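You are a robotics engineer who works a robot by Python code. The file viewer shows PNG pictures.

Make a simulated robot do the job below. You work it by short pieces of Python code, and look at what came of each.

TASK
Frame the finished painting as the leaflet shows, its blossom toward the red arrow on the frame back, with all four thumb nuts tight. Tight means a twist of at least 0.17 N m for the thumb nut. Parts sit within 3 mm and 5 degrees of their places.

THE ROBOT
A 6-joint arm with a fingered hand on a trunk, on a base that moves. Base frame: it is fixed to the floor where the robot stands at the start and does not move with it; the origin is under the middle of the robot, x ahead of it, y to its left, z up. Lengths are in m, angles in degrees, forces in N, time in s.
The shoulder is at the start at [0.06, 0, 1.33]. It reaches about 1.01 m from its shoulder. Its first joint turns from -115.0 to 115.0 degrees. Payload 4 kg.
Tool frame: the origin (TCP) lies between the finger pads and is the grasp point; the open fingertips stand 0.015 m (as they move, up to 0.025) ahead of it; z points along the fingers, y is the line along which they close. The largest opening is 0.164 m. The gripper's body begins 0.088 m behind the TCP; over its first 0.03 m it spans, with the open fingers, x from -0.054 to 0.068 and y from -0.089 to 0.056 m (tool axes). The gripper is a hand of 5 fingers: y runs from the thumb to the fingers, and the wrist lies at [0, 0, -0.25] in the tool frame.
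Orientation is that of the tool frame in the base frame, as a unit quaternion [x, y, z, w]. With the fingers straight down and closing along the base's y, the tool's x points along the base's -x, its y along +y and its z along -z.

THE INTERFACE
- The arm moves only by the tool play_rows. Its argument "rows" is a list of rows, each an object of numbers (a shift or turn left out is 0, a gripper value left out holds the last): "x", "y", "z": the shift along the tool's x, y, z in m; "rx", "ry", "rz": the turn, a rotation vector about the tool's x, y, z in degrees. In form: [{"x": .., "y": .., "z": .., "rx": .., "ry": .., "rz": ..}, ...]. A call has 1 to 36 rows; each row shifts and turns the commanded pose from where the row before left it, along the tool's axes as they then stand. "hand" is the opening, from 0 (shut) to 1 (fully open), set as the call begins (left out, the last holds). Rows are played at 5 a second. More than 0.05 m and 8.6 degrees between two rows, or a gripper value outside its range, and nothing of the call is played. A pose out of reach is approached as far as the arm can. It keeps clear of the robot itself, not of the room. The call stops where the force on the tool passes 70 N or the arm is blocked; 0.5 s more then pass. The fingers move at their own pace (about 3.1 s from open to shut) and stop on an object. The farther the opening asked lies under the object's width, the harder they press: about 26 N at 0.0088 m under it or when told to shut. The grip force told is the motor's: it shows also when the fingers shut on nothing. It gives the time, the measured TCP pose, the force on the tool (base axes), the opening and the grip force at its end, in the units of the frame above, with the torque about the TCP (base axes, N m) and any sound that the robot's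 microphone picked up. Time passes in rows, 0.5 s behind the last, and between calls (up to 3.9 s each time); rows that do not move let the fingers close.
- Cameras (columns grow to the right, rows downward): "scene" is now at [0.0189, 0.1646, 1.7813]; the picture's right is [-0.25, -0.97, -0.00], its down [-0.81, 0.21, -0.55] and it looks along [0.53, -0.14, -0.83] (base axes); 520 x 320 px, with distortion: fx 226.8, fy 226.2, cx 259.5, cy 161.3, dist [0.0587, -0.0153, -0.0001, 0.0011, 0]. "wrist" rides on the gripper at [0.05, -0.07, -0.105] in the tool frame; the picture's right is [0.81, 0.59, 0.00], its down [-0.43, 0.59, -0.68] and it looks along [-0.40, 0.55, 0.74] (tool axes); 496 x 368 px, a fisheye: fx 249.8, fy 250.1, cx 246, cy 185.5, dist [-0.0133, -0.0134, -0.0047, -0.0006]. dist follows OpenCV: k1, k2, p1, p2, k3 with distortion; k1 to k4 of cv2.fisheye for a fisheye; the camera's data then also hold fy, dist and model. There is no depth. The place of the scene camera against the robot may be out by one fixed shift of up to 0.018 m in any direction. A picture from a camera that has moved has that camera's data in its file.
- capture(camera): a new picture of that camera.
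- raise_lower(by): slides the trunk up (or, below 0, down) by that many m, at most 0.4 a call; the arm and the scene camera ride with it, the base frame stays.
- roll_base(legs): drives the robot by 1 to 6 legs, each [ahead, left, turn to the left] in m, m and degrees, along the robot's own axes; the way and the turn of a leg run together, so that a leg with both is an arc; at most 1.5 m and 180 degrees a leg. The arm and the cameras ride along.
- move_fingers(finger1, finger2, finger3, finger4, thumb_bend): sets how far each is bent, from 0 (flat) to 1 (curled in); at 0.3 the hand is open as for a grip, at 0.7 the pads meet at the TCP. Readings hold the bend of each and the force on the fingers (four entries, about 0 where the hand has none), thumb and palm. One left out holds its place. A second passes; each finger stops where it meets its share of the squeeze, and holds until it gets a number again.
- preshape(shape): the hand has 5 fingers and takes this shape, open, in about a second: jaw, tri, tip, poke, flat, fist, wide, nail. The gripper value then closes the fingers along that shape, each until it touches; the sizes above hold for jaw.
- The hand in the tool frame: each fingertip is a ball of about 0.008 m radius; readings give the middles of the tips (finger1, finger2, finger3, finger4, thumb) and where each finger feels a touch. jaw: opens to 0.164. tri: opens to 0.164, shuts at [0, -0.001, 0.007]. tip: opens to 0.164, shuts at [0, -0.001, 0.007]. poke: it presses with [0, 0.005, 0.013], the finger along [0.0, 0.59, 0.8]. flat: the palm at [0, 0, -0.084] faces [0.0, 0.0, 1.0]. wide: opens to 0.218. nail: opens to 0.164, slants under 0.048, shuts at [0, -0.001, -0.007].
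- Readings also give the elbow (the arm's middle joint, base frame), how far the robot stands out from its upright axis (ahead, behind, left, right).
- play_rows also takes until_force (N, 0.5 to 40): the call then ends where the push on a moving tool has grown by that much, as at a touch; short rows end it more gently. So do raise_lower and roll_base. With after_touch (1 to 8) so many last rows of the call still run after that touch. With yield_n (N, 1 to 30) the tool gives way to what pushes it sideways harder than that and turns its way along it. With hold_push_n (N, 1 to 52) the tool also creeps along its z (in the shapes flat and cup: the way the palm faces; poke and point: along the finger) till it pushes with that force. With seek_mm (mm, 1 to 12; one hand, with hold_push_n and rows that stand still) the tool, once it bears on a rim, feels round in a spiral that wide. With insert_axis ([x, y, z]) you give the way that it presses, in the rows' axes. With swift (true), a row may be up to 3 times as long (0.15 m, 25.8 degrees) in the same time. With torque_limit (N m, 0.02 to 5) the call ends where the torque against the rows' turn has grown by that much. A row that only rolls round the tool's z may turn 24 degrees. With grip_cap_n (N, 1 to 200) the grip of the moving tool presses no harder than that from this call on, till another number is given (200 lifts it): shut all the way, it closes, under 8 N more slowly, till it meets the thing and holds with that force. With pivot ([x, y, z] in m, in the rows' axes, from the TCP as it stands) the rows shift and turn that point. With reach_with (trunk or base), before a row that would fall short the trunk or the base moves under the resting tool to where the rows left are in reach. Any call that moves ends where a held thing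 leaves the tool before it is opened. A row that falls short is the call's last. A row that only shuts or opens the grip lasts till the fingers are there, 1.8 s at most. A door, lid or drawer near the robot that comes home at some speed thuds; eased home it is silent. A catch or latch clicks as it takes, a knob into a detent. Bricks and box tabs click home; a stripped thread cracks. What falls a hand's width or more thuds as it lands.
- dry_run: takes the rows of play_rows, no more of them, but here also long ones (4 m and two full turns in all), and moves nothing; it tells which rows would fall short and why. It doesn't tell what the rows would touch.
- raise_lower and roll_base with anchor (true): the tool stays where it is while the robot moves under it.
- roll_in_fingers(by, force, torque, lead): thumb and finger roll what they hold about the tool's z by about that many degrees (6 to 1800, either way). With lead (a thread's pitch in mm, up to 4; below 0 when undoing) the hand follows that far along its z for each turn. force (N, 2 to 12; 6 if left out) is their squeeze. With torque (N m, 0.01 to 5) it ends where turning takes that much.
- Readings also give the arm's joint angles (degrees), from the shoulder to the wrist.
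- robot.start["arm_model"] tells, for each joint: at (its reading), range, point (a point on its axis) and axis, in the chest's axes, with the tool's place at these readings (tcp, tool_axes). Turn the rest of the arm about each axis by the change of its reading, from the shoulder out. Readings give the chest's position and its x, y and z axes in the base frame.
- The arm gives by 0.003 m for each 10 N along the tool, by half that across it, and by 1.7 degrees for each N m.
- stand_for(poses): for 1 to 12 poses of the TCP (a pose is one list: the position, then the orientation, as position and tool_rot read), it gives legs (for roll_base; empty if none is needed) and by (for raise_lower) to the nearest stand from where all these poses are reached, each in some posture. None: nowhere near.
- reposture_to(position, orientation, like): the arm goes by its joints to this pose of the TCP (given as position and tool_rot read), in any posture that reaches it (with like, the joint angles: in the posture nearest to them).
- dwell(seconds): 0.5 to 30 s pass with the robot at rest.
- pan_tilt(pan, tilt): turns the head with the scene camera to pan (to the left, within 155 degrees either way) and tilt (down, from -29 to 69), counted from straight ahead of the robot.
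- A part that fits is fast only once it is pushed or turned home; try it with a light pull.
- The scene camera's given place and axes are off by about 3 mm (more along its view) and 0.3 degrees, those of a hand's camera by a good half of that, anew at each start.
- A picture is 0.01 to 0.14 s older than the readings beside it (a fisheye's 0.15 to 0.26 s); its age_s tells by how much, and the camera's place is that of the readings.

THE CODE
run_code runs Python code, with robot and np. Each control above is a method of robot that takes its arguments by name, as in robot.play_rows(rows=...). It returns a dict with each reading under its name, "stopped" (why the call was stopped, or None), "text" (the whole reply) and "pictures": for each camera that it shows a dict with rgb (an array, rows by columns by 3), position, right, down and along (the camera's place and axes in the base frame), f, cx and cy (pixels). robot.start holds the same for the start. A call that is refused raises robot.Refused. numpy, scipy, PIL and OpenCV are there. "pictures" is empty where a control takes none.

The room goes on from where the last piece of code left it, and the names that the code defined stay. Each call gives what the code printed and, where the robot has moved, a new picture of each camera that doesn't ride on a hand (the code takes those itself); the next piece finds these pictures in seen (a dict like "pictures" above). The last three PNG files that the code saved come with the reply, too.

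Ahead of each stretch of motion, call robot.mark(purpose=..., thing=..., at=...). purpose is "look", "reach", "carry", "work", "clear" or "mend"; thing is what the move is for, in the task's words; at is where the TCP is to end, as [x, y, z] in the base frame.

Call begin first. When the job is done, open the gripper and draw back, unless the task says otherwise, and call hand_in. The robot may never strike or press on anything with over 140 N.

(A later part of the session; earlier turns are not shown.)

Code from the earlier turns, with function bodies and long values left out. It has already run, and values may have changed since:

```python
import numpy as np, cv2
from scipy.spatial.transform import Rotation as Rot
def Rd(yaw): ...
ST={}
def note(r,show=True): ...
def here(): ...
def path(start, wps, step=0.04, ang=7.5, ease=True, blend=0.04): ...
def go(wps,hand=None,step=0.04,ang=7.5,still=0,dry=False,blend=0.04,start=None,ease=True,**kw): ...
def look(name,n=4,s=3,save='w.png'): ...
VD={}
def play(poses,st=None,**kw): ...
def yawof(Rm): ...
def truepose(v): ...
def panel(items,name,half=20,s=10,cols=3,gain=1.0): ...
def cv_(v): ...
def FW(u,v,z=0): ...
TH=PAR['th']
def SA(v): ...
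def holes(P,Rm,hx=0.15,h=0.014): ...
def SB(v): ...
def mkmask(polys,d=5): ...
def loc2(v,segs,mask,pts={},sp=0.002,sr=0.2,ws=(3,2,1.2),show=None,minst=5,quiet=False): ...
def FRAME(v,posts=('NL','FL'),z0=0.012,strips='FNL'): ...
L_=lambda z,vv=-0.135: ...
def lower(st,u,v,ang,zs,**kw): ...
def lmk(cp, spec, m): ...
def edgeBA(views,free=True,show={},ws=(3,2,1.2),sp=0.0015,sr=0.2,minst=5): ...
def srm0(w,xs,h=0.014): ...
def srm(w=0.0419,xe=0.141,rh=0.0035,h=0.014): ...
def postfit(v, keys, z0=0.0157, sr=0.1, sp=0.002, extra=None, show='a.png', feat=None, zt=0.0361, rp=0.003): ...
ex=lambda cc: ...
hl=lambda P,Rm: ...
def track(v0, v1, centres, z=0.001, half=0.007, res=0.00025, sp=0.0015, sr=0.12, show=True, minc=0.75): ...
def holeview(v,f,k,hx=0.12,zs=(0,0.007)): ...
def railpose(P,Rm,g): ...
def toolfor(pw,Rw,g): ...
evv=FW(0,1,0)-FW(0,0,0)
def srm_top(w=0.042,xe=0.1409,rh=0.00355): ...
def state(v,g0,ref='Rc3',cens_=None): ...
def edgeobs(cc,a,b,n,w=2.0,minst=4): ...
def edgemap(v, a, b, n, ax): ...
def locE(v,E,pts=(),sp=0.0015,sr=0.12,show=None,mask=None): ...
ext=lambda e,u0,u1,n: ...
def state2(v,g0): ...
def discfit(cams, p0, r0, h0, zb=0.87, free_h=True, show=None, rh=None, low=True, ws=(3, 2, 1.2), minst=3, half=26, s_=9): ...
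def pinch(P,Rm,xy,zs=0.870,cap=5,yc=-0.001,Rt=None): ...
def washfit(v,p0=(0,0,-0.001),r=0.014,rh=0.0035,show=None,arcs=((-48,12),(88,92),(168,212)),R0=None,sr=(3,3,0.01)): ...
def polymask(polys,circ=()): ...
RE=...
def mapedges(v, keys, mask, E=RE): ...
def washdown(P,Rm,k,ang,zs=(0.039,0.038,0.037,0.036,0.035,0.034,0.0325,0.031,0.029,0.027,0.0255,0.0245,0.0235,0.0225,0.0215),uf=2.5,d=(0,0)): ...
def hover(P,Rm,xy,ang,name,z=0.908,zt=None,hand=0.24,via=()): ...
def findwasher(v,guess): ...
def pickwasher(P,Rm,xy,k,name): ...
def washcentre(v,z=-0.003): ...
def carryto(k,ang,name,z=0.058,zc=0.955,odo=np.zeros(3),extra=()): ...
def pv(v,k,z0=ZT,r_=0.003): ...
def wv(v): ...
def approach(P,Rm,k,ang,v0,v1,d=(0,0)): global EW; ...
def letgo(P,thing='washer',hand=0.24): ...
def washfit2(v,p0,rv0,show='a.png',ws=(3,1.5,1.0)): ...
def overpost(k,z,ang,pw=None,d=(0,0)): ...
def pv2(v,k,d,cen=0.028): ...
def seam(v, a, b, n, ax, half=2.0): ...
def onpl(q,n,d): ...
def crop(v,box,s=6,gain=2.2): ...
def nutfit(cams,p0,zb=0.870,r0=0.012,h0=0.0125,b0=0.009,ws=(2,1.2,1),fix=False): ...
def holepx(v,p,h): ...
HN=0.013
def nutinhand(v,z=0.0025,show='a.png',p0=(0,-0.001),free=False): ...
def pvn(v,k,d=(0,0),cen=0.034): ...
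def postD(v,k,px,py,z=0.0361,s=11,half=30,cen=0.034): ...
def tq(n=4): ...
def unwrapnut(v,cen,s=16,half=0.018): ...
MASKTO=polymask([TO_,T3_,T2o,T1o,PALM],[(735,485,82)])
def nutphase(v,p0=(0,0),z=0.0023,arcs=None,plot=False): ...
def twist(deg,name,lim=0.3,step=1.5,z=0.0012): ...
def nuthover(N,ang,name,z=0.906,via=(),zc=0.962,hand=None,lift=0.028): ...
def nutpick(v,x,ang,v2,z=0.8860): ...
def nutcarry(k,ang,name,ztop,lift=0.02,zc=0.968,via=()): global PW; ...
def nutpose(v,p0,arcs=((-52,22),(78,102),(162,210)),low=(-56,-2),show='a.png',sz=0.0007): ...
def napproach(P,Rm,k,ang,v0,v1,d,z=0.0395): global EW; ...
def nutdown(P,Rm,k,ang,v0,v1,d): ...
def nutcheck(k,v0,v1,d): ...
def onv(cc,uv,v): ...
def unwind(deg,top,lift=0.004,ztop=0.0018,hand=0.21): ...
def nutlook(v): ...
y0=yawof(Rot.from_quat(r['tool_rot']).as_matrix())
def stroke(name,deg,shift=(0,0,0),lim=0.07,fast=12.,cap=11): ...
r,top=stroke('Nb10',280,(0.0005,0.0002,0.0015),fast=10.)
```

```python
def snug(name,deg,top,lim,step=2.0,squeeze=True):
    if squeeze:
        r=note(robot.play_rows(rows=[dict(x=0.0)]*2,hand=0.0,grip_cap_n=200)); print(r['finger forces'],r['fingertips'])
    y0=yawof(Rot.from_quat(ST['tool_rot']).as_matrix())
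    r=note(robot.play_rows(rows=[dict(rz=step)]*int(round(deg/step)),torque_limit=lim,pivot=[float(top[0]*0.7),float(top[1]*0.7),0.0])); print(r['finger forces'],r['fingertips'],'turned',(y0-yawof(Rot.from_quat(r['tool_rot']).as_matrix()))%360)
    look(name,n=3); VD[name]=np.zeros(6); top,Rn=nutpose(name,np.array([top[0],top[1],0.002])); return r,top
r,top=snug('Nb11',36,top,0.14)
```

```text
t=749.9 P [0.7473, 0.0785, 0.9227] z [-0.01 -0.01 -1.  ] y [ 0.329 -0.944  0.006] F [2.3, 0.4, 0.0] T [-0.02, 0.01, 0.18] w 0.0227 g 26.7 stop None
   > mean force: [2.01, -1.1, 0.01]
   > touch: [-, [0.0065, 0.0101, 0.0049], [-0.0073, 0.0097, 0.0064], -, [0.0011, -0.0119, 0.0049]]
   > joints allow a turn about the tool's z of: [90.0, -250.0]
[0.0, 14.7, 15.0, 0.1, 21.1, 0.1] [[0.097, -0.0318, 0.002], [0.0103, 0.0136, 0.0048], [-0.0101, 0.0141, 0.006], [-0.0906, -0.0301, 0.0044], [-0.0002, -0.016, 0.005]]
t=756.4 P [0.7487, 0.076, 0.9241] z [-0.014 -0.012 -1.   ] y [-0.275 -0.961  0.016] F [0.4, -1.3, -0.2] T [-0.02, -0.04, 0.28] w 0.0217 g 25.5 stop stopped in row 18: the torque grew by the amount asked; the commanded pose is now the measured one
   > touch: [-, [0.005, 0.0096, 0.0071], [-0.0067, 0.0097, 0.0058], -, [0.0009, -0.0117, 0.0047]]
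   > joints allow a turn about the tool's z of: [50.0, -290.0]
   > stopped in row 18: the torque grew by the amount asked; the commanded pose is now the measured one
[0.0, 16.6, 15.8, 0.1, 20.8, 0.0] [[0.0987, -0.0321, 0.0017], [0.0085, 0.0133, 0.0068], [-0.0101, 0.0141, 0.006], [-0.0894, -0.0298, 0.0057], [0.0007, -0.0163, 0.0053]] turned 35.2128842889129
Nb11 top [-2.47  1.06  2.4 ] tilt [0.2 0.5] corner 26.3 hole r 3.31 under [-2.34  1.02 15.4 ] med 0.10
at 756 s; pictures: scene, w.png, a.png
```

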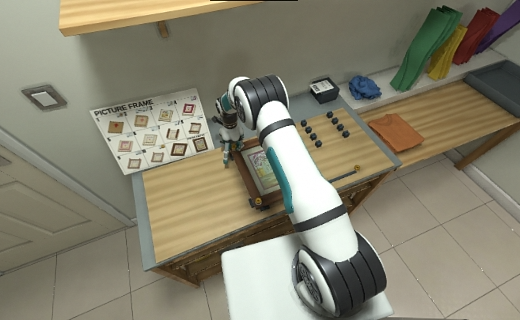

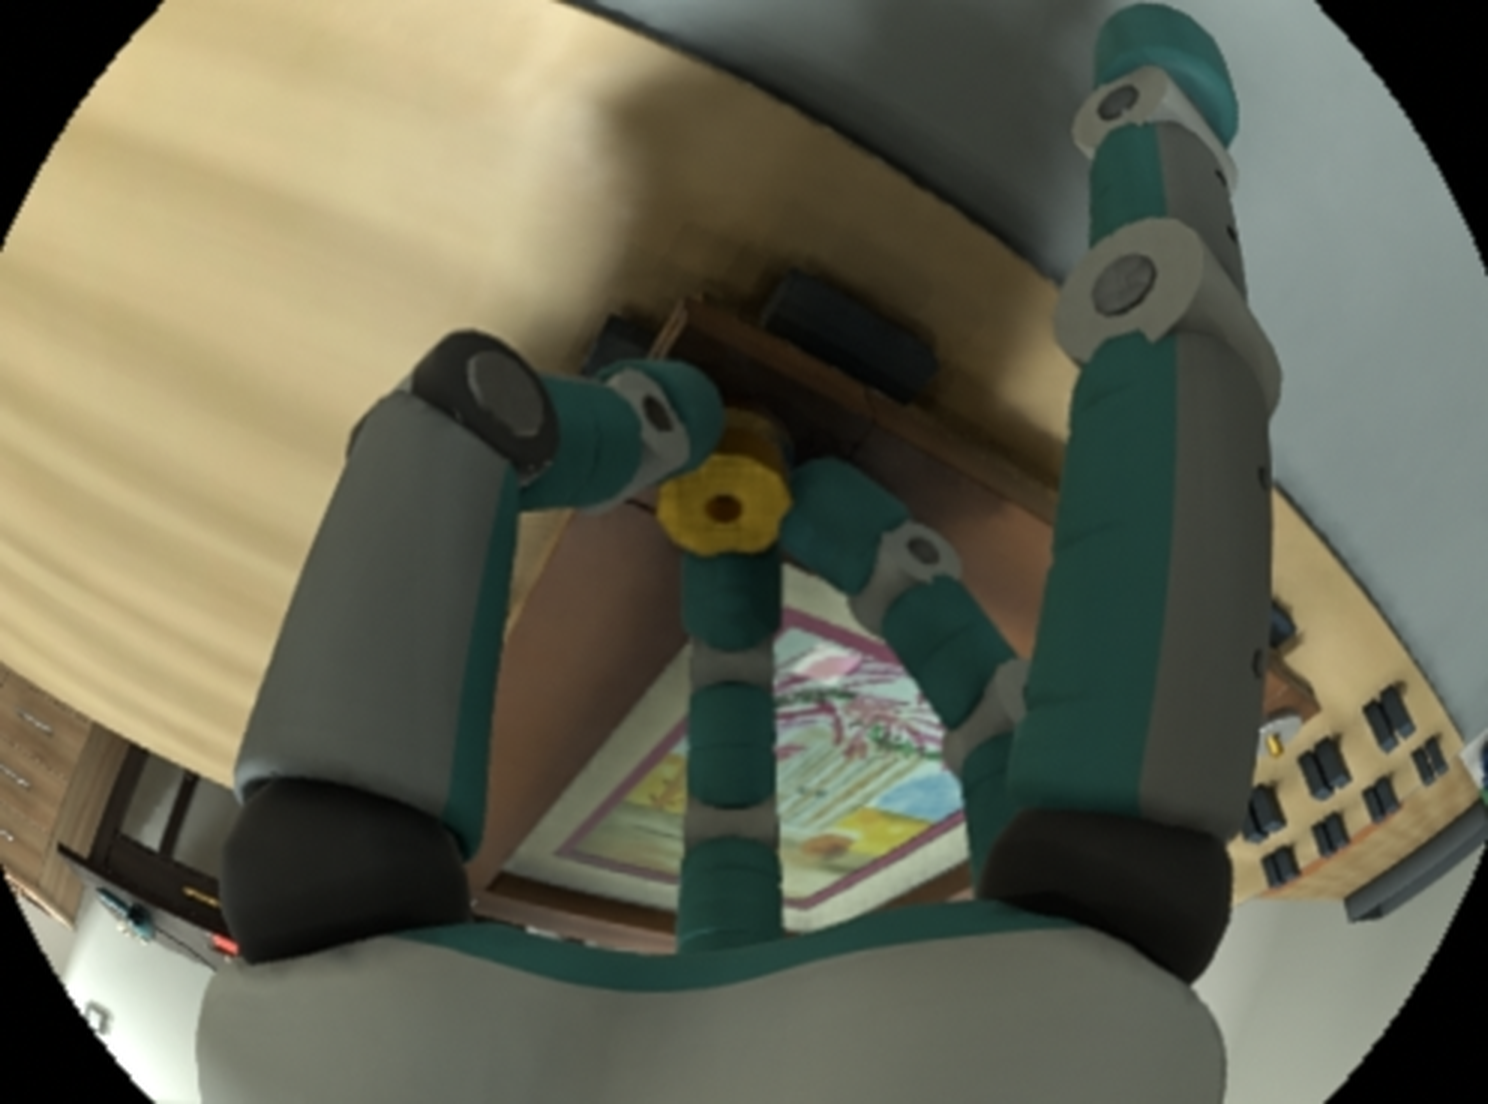

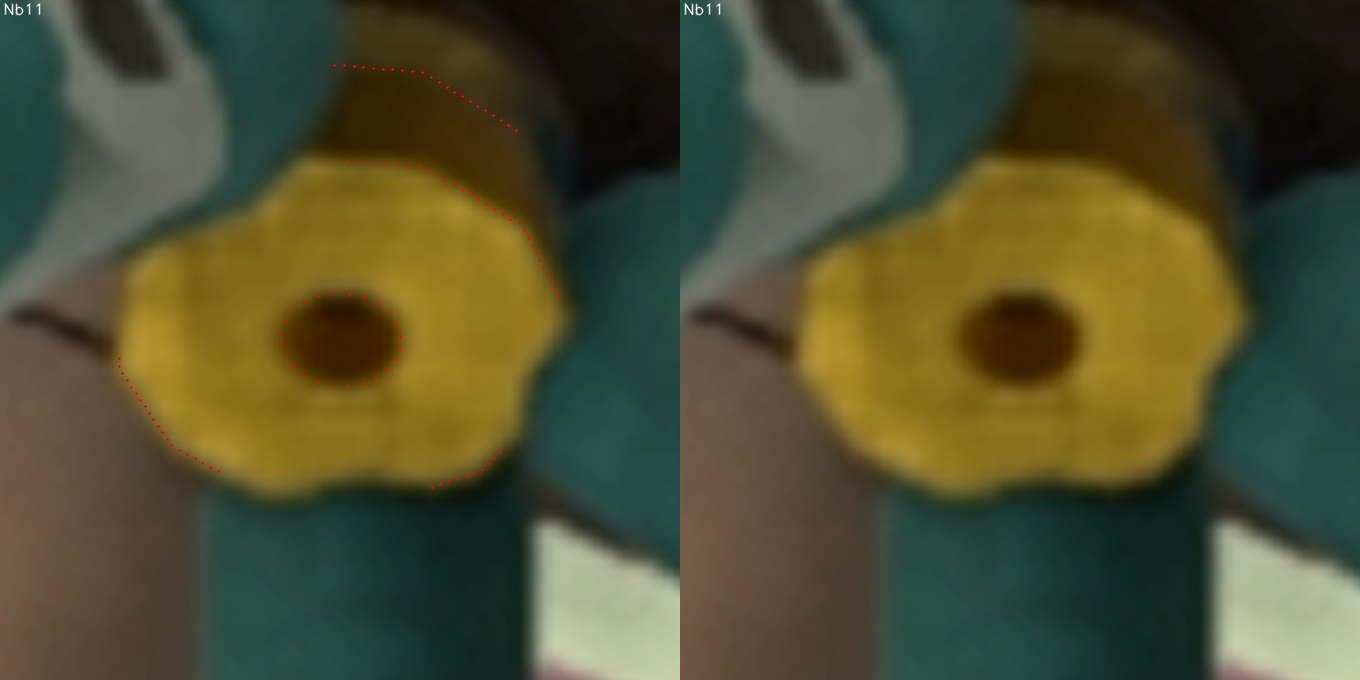

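```python
P,Rm=here(); a0=yawof(Rm)-TH+180; a0=(a0+90)%360-90; print('ang',a0)
robot.mark(purpose='clear',thing='thumb nut',at=[float(a) for a in P+[0,0,0.04]])
r=note(robot.play_rows(rows=[dict(x=0.0)]*2,hand=0.195)); print(r['finger forces'])
top=nutlook('Nb12')
N1=FW(0.1045,-0.1862,0); P,Rm=here()
Rt=Rd(TH); Pt=np.r_[N1[:2],0.915]-0.0015*evv*1.0 if len(evv)==3 else np.r_[N1[:2]-0.0015*evv,0.915]
Pt=Pt-Rt@[0,0.0005,0]
A=np.r_[P[:2],0.965]; B=np.r_[Pt[:2],0.965]
wps=[(P+[0,0,0.026],Rm)]+[(A+(B-A)*f,Rd(TH+a0+(180-a0)*f-180)) for f in (0.25,0.5,0.75,1.0)]+[(Pt,Rt)]
go(wps,start=(P,Rm),step=0.022,ang=8.4,blend=0.012,still=2,dry=True)
```

```text
ang -24.32440937003264
t=758.5 P [0.7484, 0.0763, 0.9241] z [-0.012 -0.01  -1.   ] y [-0.285 -0.958  0.013] F [0.5, -0.6, -0.4] T [0.0, 0.05, -0.01] w 0.0324 g 0.1 stop None
   > mean force: [0.19, -0.62, 0.27]
   > joints allow a turn about the tool's z of: [50.0, -290.0]
[0.0, 0.0, 0.0, 0.1, 0.0, 0.1]
Nb12 top [-2.09  1.25  1.99] tilt [-0.1  0.2] corner 27.1 hole r 3.31 under [-2.03  1.27 14.99] med 0.12
Nb12 n 98 centre [-2.1  1.3] flats 24.4 corner in tool 27.0 in frame 8.1 med 0.07 mm hand yaw 155.1
32 rows every row is in reach
fingertips at the last pose, as now bent (base frame): [[0.641, -0.286, 0.924], [0.729, -0.218, 0.908], [0.757, -0.214, 0.907], [0.863, -0.255, 0.925], [0.75, -0.258, 0.908]]
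at 759 s; pictures: scene, w.png, a.png
```

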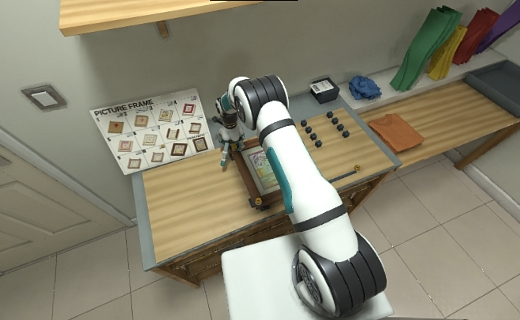

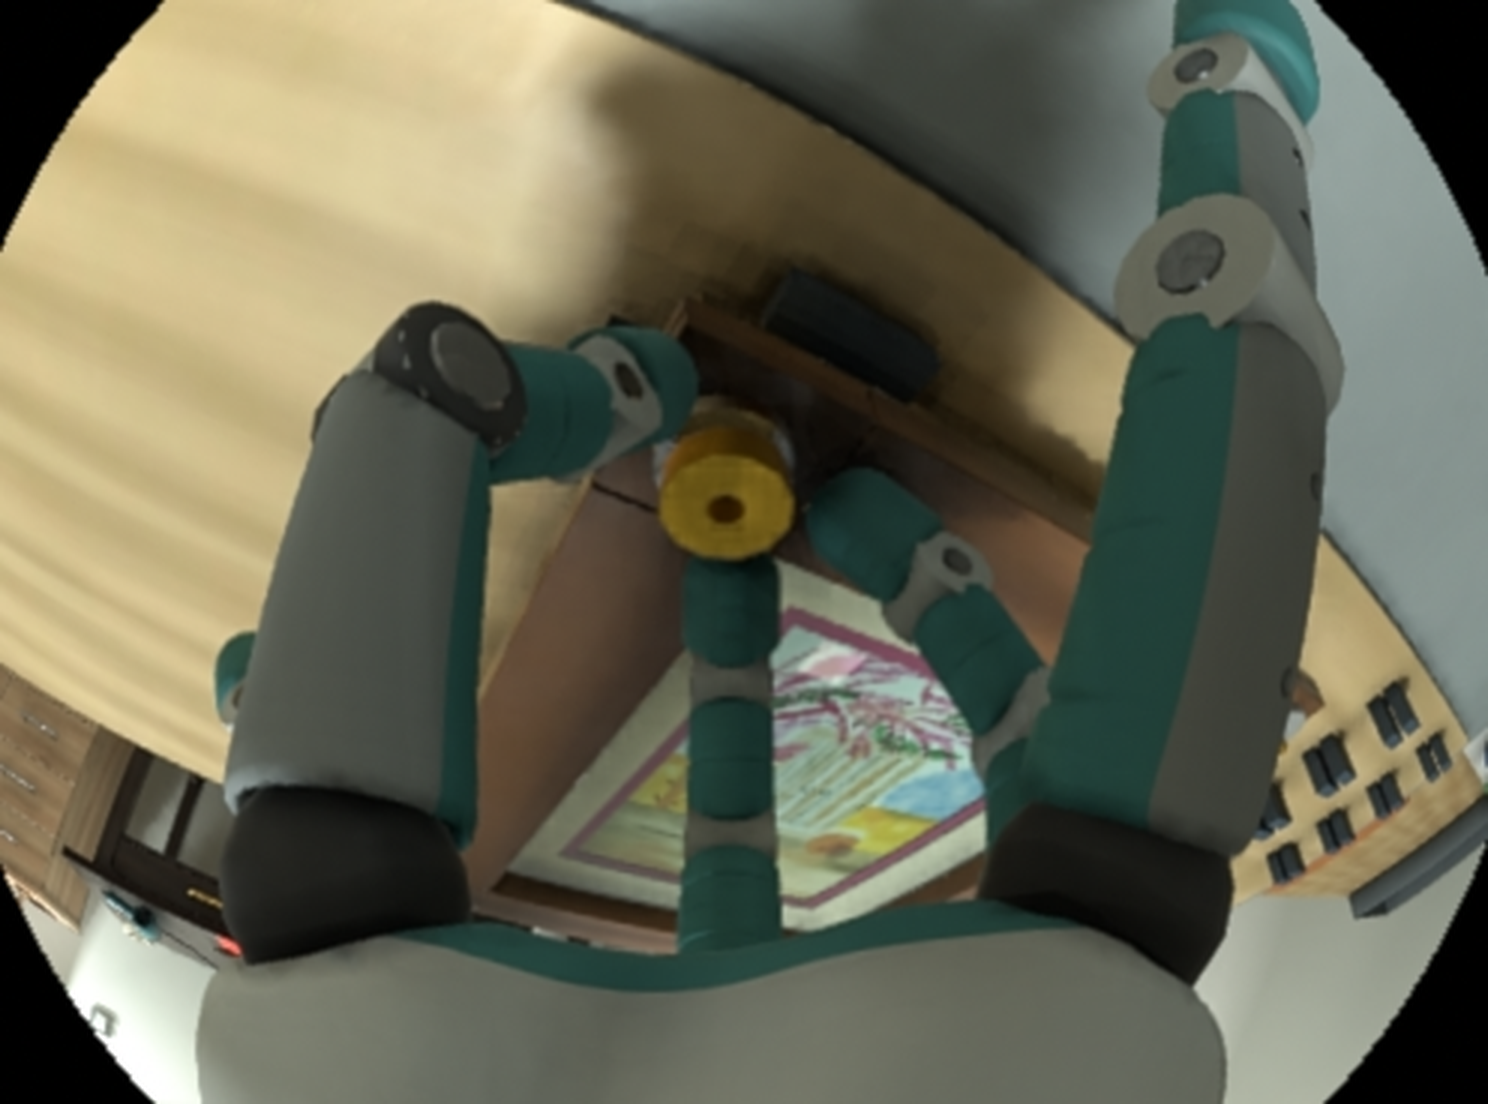

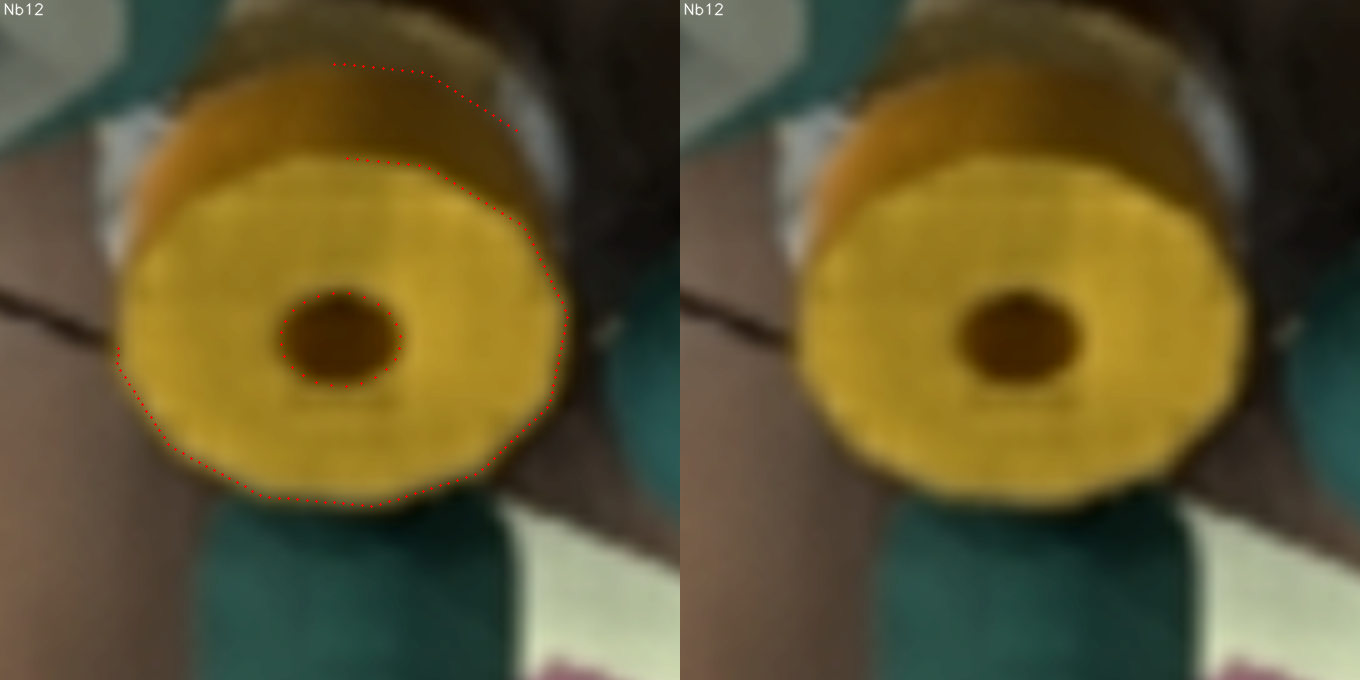

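```python
robot.mark(purpose='reach',thing='thumb nut',at=[float(a) for a in np.r_[Pt[:2],0.887]])
r=go(wps,start=(P,Rm),step=0.022,ang=8.4,blend=0.012,still=3)
look('Nc1',n=8); VD['Nc1']=np.zeros(6)
P,Rm=locE('Nc1',list(RE.values()),mask=MASKTO,sr=0.15,sp=0.003,show='b.png')
x,items=nutfit([cv_('Nc1')],N1,h0=HN,b0=0.009,ws=(4,2.5,1.5,1)); panel(items,'a.png',half=32,s=8,cols=1,gain=1.6); print(ST['fingertips'],ST['width'])
```

```text
t=765.6 P [0.7474, -0.235, 0.9146] z [ 0.002  0.    -1.   ] y [-0.146  0.989 -0.   ] F [-0.8, 0.8, -0.2] T [0.02, 0.03, -0.01] w 0.0324 g 0.0 stop None
   > mean force: [-0.04, 0.2, -0.22]
   > joints allow a turn about the tool's z of: [290.0, -50.0]
   cam-TCP [ 0.7463 -0.2344  0.9143] err mm [ 0.1 -1.6 -0.7] deg [0.01 0.   0.08]
[(18, 0.1), (15, -0.1), (15, -0.03), (11, -0.01), (21, 0.04), (19, 0.03)] vd [-1.8 -1.2  2.8] [-0.14 -0.14 -0.11] sd [0.57 0.46 0.68] pose [ 0.1027 -0.1911  0.0345] yaw-TH -0.04 [-0.13 -0.13]
xy [ 0.7445 -0.2315] frame [ 103.  -186.6] dia 25.1 h 13.0 band -0.0 med 0.21
[[0.1111, -0.0364, -0.0103], [0.0146, 0.0194, 0.0056], [-0.0138, 0.0187, 0.0068], [-0.1134, -0.0371, -0.0113], [0.0, -0.0245, 0.0059]] 0.0324
at 766 s; pictures: scene, w.png, b.png, a.png
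```

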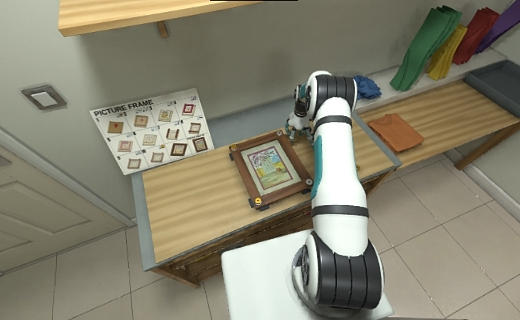

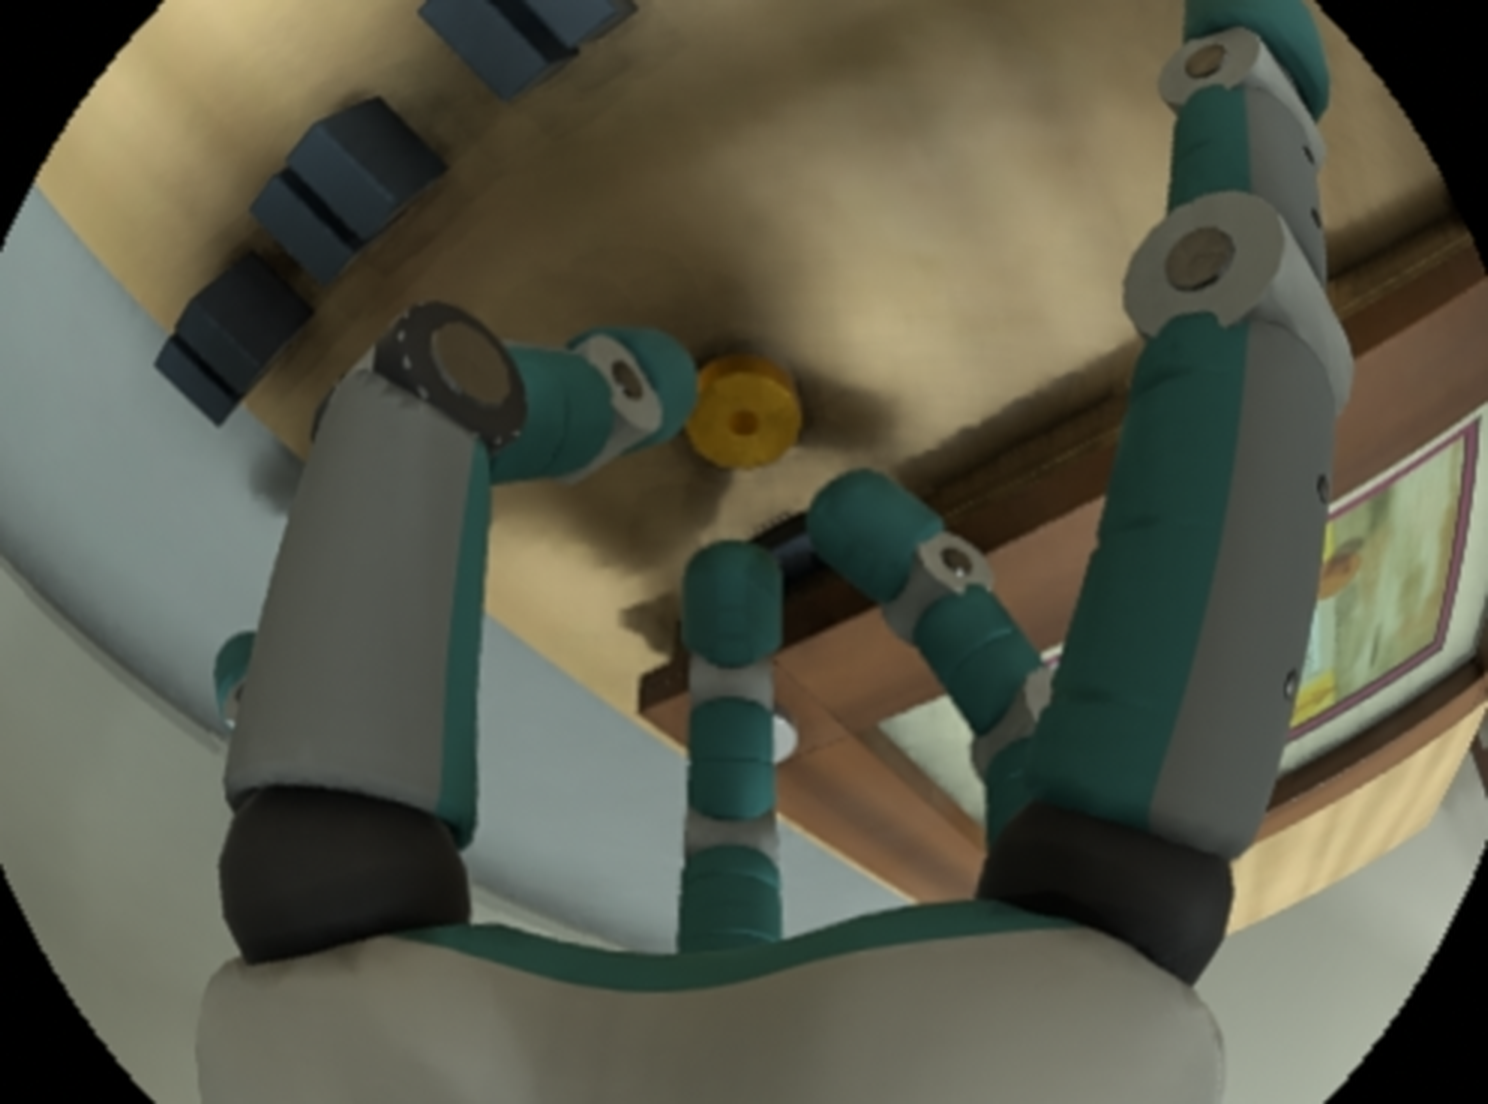

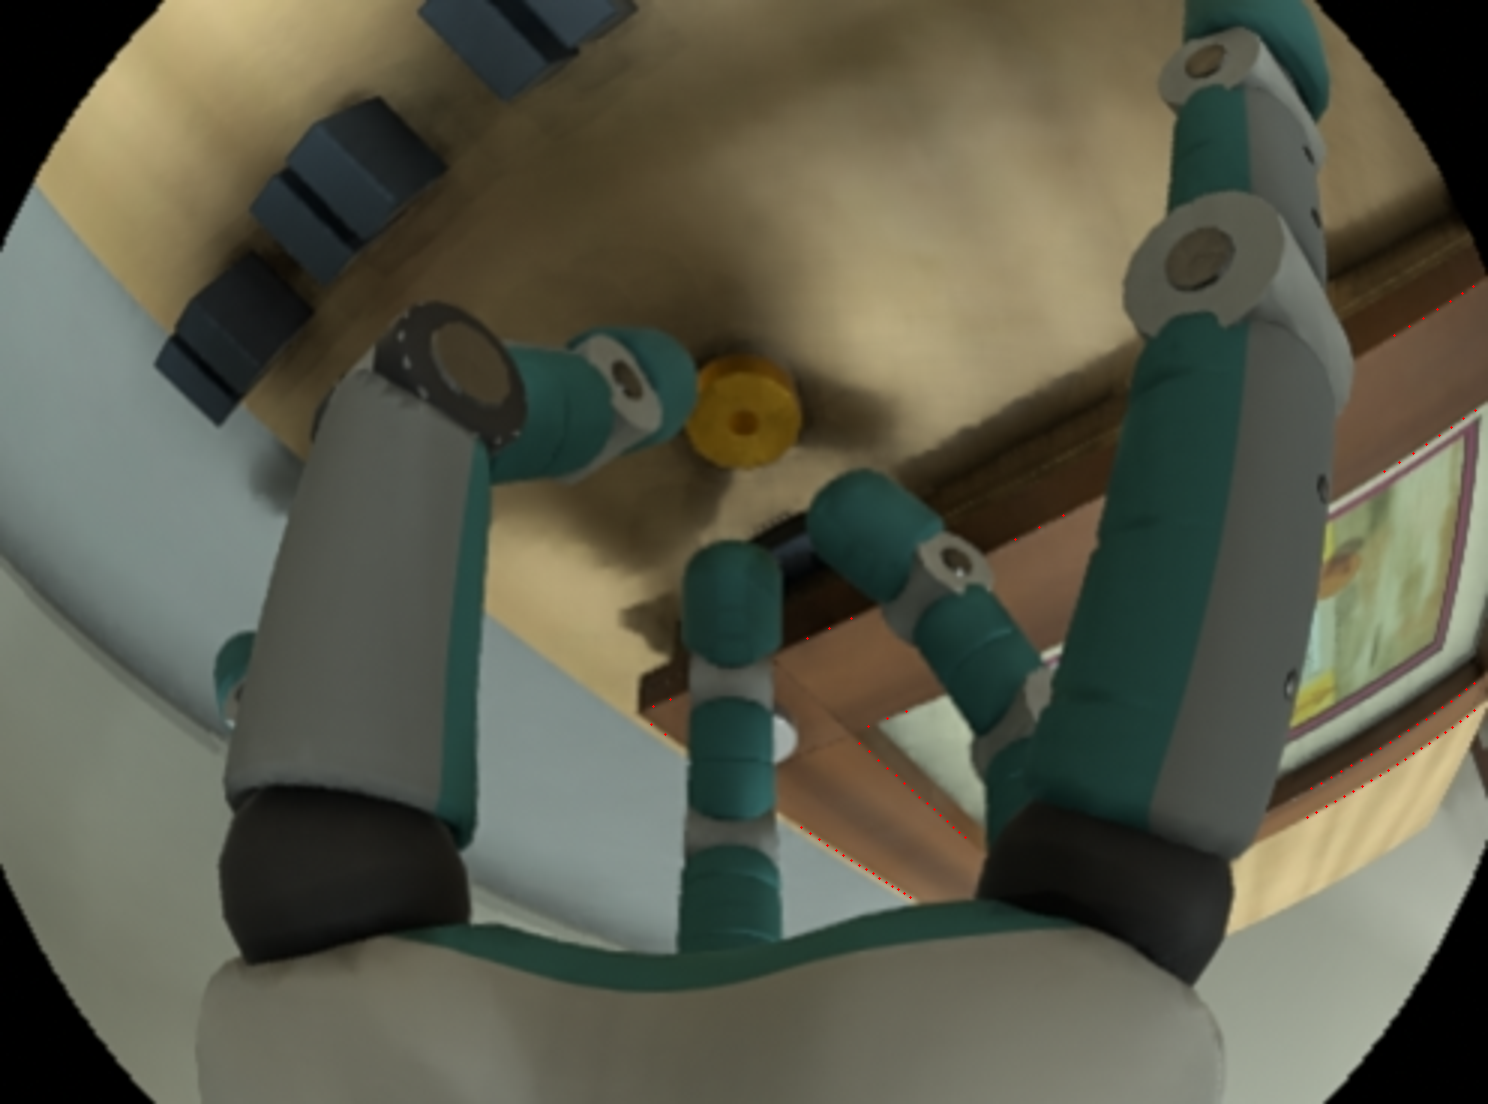

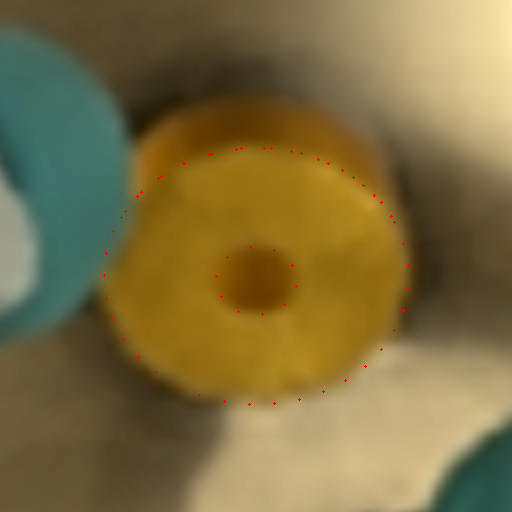

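```python
VD['Nc1']=np.zeros(6); P,Rm=truepose('Nc1')
x,items=nutfit([cv_('Nc1')],N1,h0=HN,b0=0.009,ws=(2,1.5,1))
top,Rn=nutpose('Nc1',Rm.T@(np.r_[x[:2],0.883]-P),arcs=((-52,170),),sz=0.002,show=None); print('by report',(Rm.T@(np.r_[x[:2],0.883]-P)*1e3).round(1))
T=np.r_[x[:2],0.8995]-Rt@[0,0.0016,0]
r=play(path((P,Rm),[(T+[0,0,0.005],Rt),(T,Rt)],0.005,2,False,0.002),(P,Rm),until_force=2.5,still=2)
look('Nc2',n=6); VD['Nc2']=np.zeros(6); top,Rn=nutpose('Nc2',np.array([0,0.0016,0.0165]),arcs=((-52,190),),sz=0.0015)
```

```text
xy [ 0.7451 -0.2315] frame [ 103.5 -186.7] dia 24.5 h 13.0 band 8.7 med 0.21
Nc1 top [-0.    4.29 33.62] tilt [-0.7 -1.7] corner 2.2 hole r 3.15 under [-0.38  4.44 46.61] med 0.14
by report [ 0.8  3.1 31.3]
t=766.8 P [0.7451, -0.2327, 0.9001] z [ 0.002  0.    -1.   ] y [-0.146  0.989 -0.   ] F [0.5, 0.1, -0.3] T [0.04, 0.0, 0.03] w 0.0324 g 0.1 stop None
   > mean force: [-0.02, -0.25, 0.4]
   > joints allow a turn about the tool's z of: [280.0, -50.0]
   cam-TCP [ 0.7456 -0.2322  0.8992] yaw 8.27
Nc2 top [-0.24  1.55 17.51] tilt [ 1.8 -1.5] corner 1.4 hole r 3.20 under [-0.58  1.15 30.5 ] med 0.15
at 767 s; pictures: scene, w.png, a.png
```

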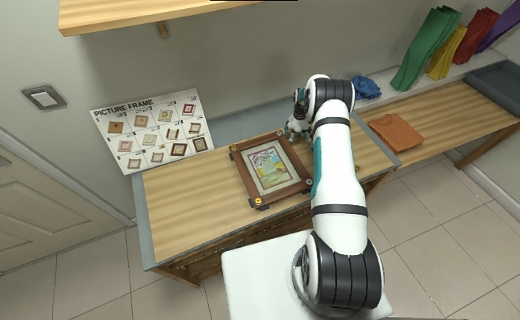

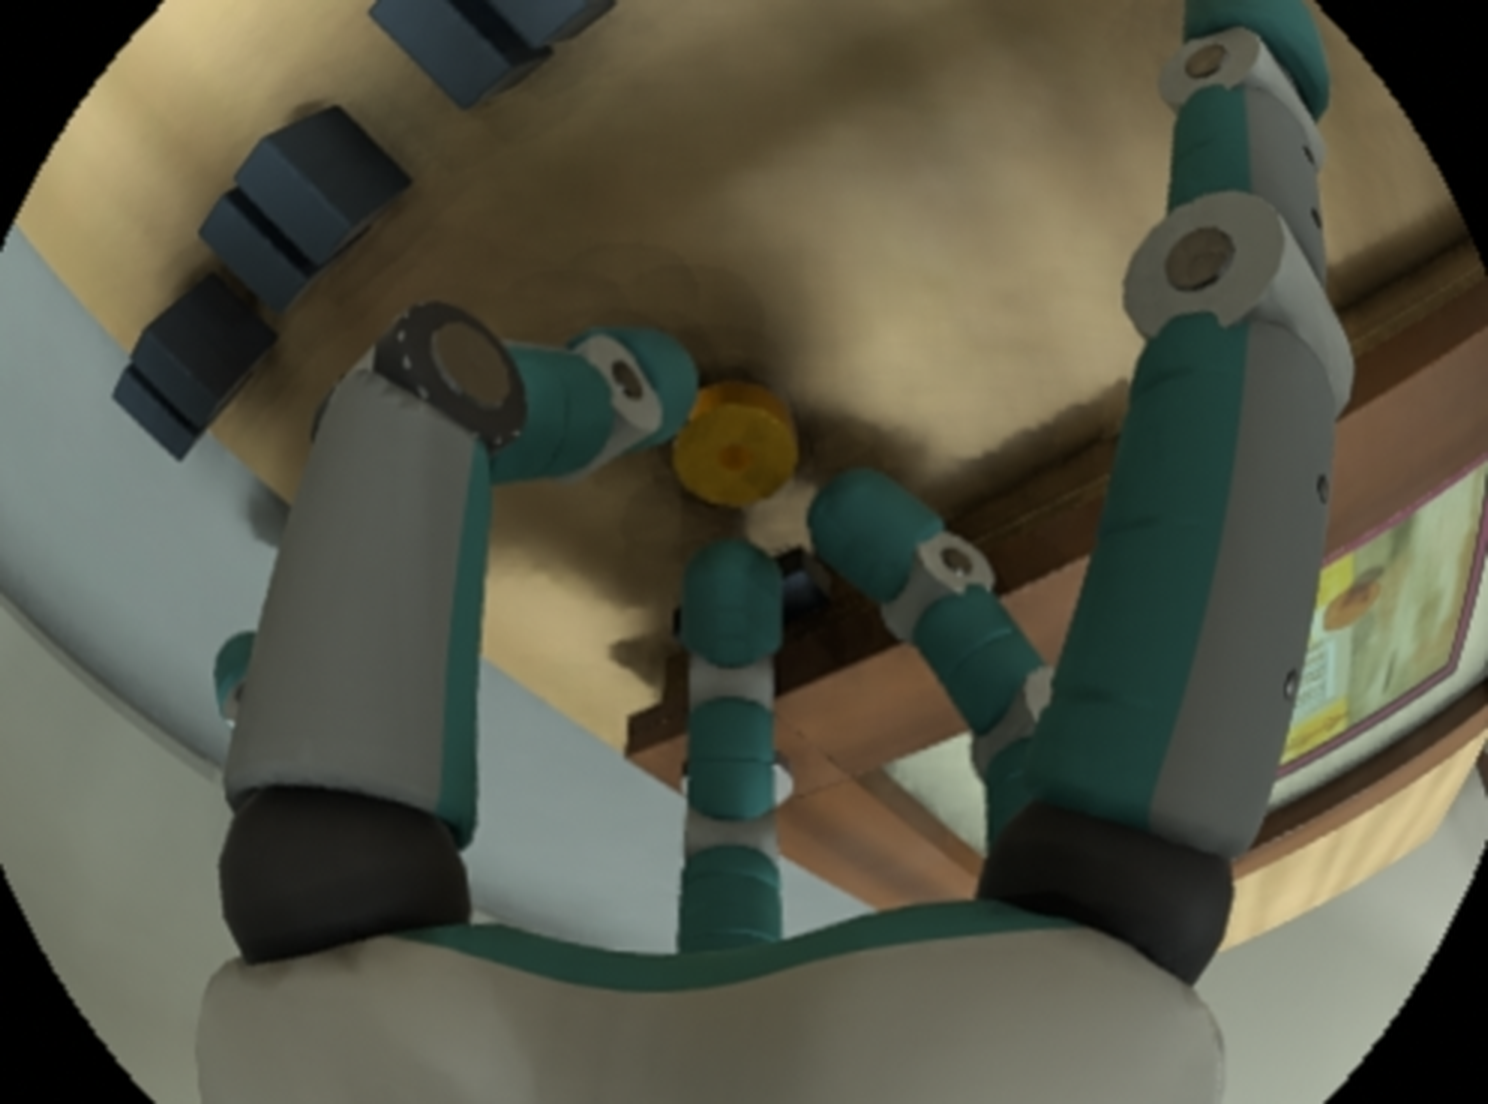

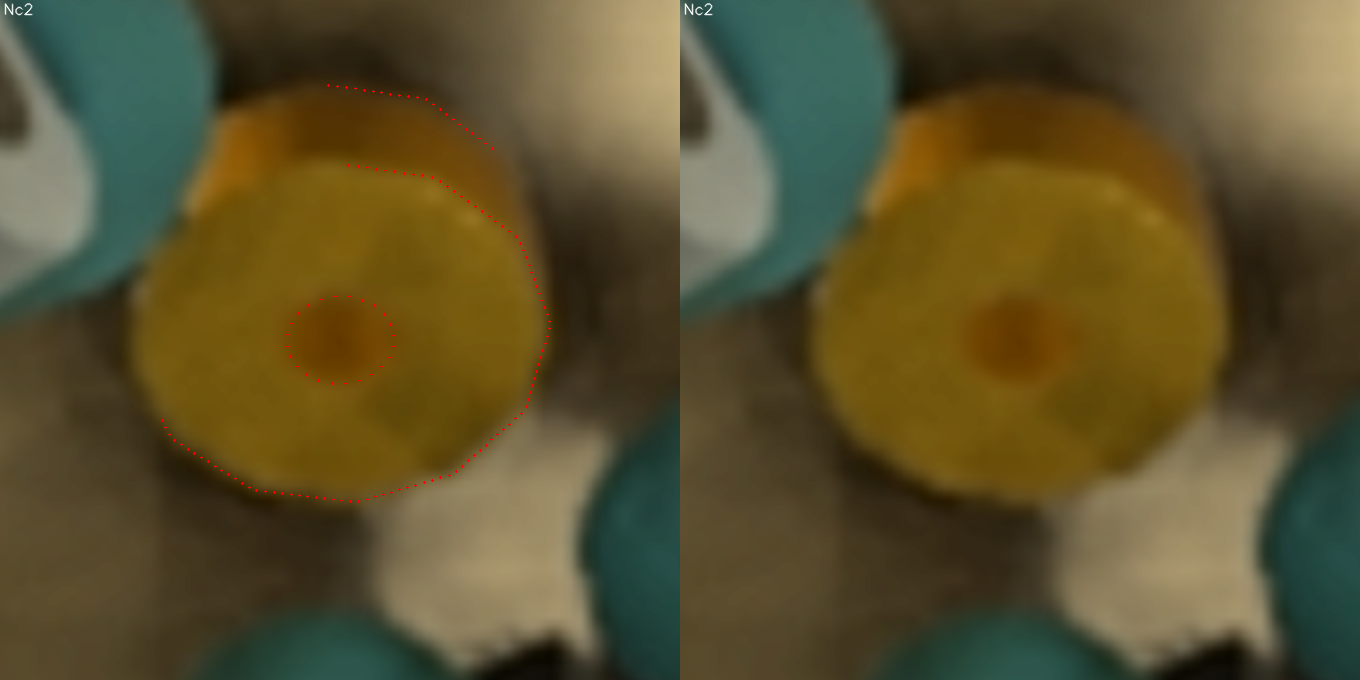

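```python
r=note(robot.play_rows(rows=[dict(z=0.003,y=-0.0002),dict(z=0.003,y=-0.0002),dict(z=0.003),dict(z=0.002),dict(z=0.0015),dict(z=0.0012),dict(x=0.0)],until_force=2.5)); print(r['finger forces'])
look('Nc3o',n=4,save='b.png'); VD['Nc3o']=np.zeros(6); top,Rn=nutpose('Nc3o',np.array([0,0.0015,0.003]),arcs=((-52,215),),sz=0.0012,show=None)
if r['stopped'] is None and top[2]<0.0045:
    r=note(robot.play_rows(rows=[dict(x=0.0)]*4,hand=0.0,grip_cap_n=10)); print(r['finger forces'],r['fingertips'])
    look('Nc3',n=6); VD['Nc3']=np.zeros(6); top,Rn=nutpose('Nc3',np.array([0,0.001,top[2]]))
```

```text
t=768.4 P [0.7453, -0.2349, 0.8859] z [ 0.002  0.    -1.   ] y [-0.146  0.989 -0.   ] F [0.4, -0.5, -0.6] T [0.0, 0.03, -0.01] w 0.0324 g 0.0 stop None
   > joints allow a turn about the tool's z of: [280.0, -50.0]
[0.0, 0.0, 0.0, 0.0, 0.1, 0.0]
Nc3o top [-0.53  1.94  3.87] tilt [ 0.7 -1.1] corner 1.0 hole r 3.20 under [-0.77  1.78 16.87] med 0.15
t=770.2 P [0.7454, -0.2346, 0.8857] z [ 0.002  0.    -1.   ] y [-0.146  0.989 -0.   ] F [0.1, -1.1, -0.5] T [0.01, 0.01, 0.01] w 0.0222 g 9.2 stop None
   > mean force: [0.13, 0.1, 0.07]
   > touch: [-, [0.009, 0.0095, 0.0057], [-0.0075, 0.0087, 0.0064], -, [0.002, -0.0134, 0.0067]]
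   > joints allow a turn about the tool's z of: [280.0, -50.0]
[0.0, 4.8, 4.5, 0.1, 7.4, 0.0] [[0.0965, -0.0324, 0.0022], [0.0112, 0.0157, 0.0055], [-0.0098, 0.0134, 0.006], [-0.0996, -0.0309, 0.0005], [-0.0001, -0.0185, 0.0059]]
Nc3 top [ 1.2  -0.1   3.05] tilt [ 0.9 -0.8] corner 7.6 hole r 3.17 under [ 1.02 -0.31 16.05] med 0.13
at 770 s; pictures: scene, b.png, w.png, a.png
```

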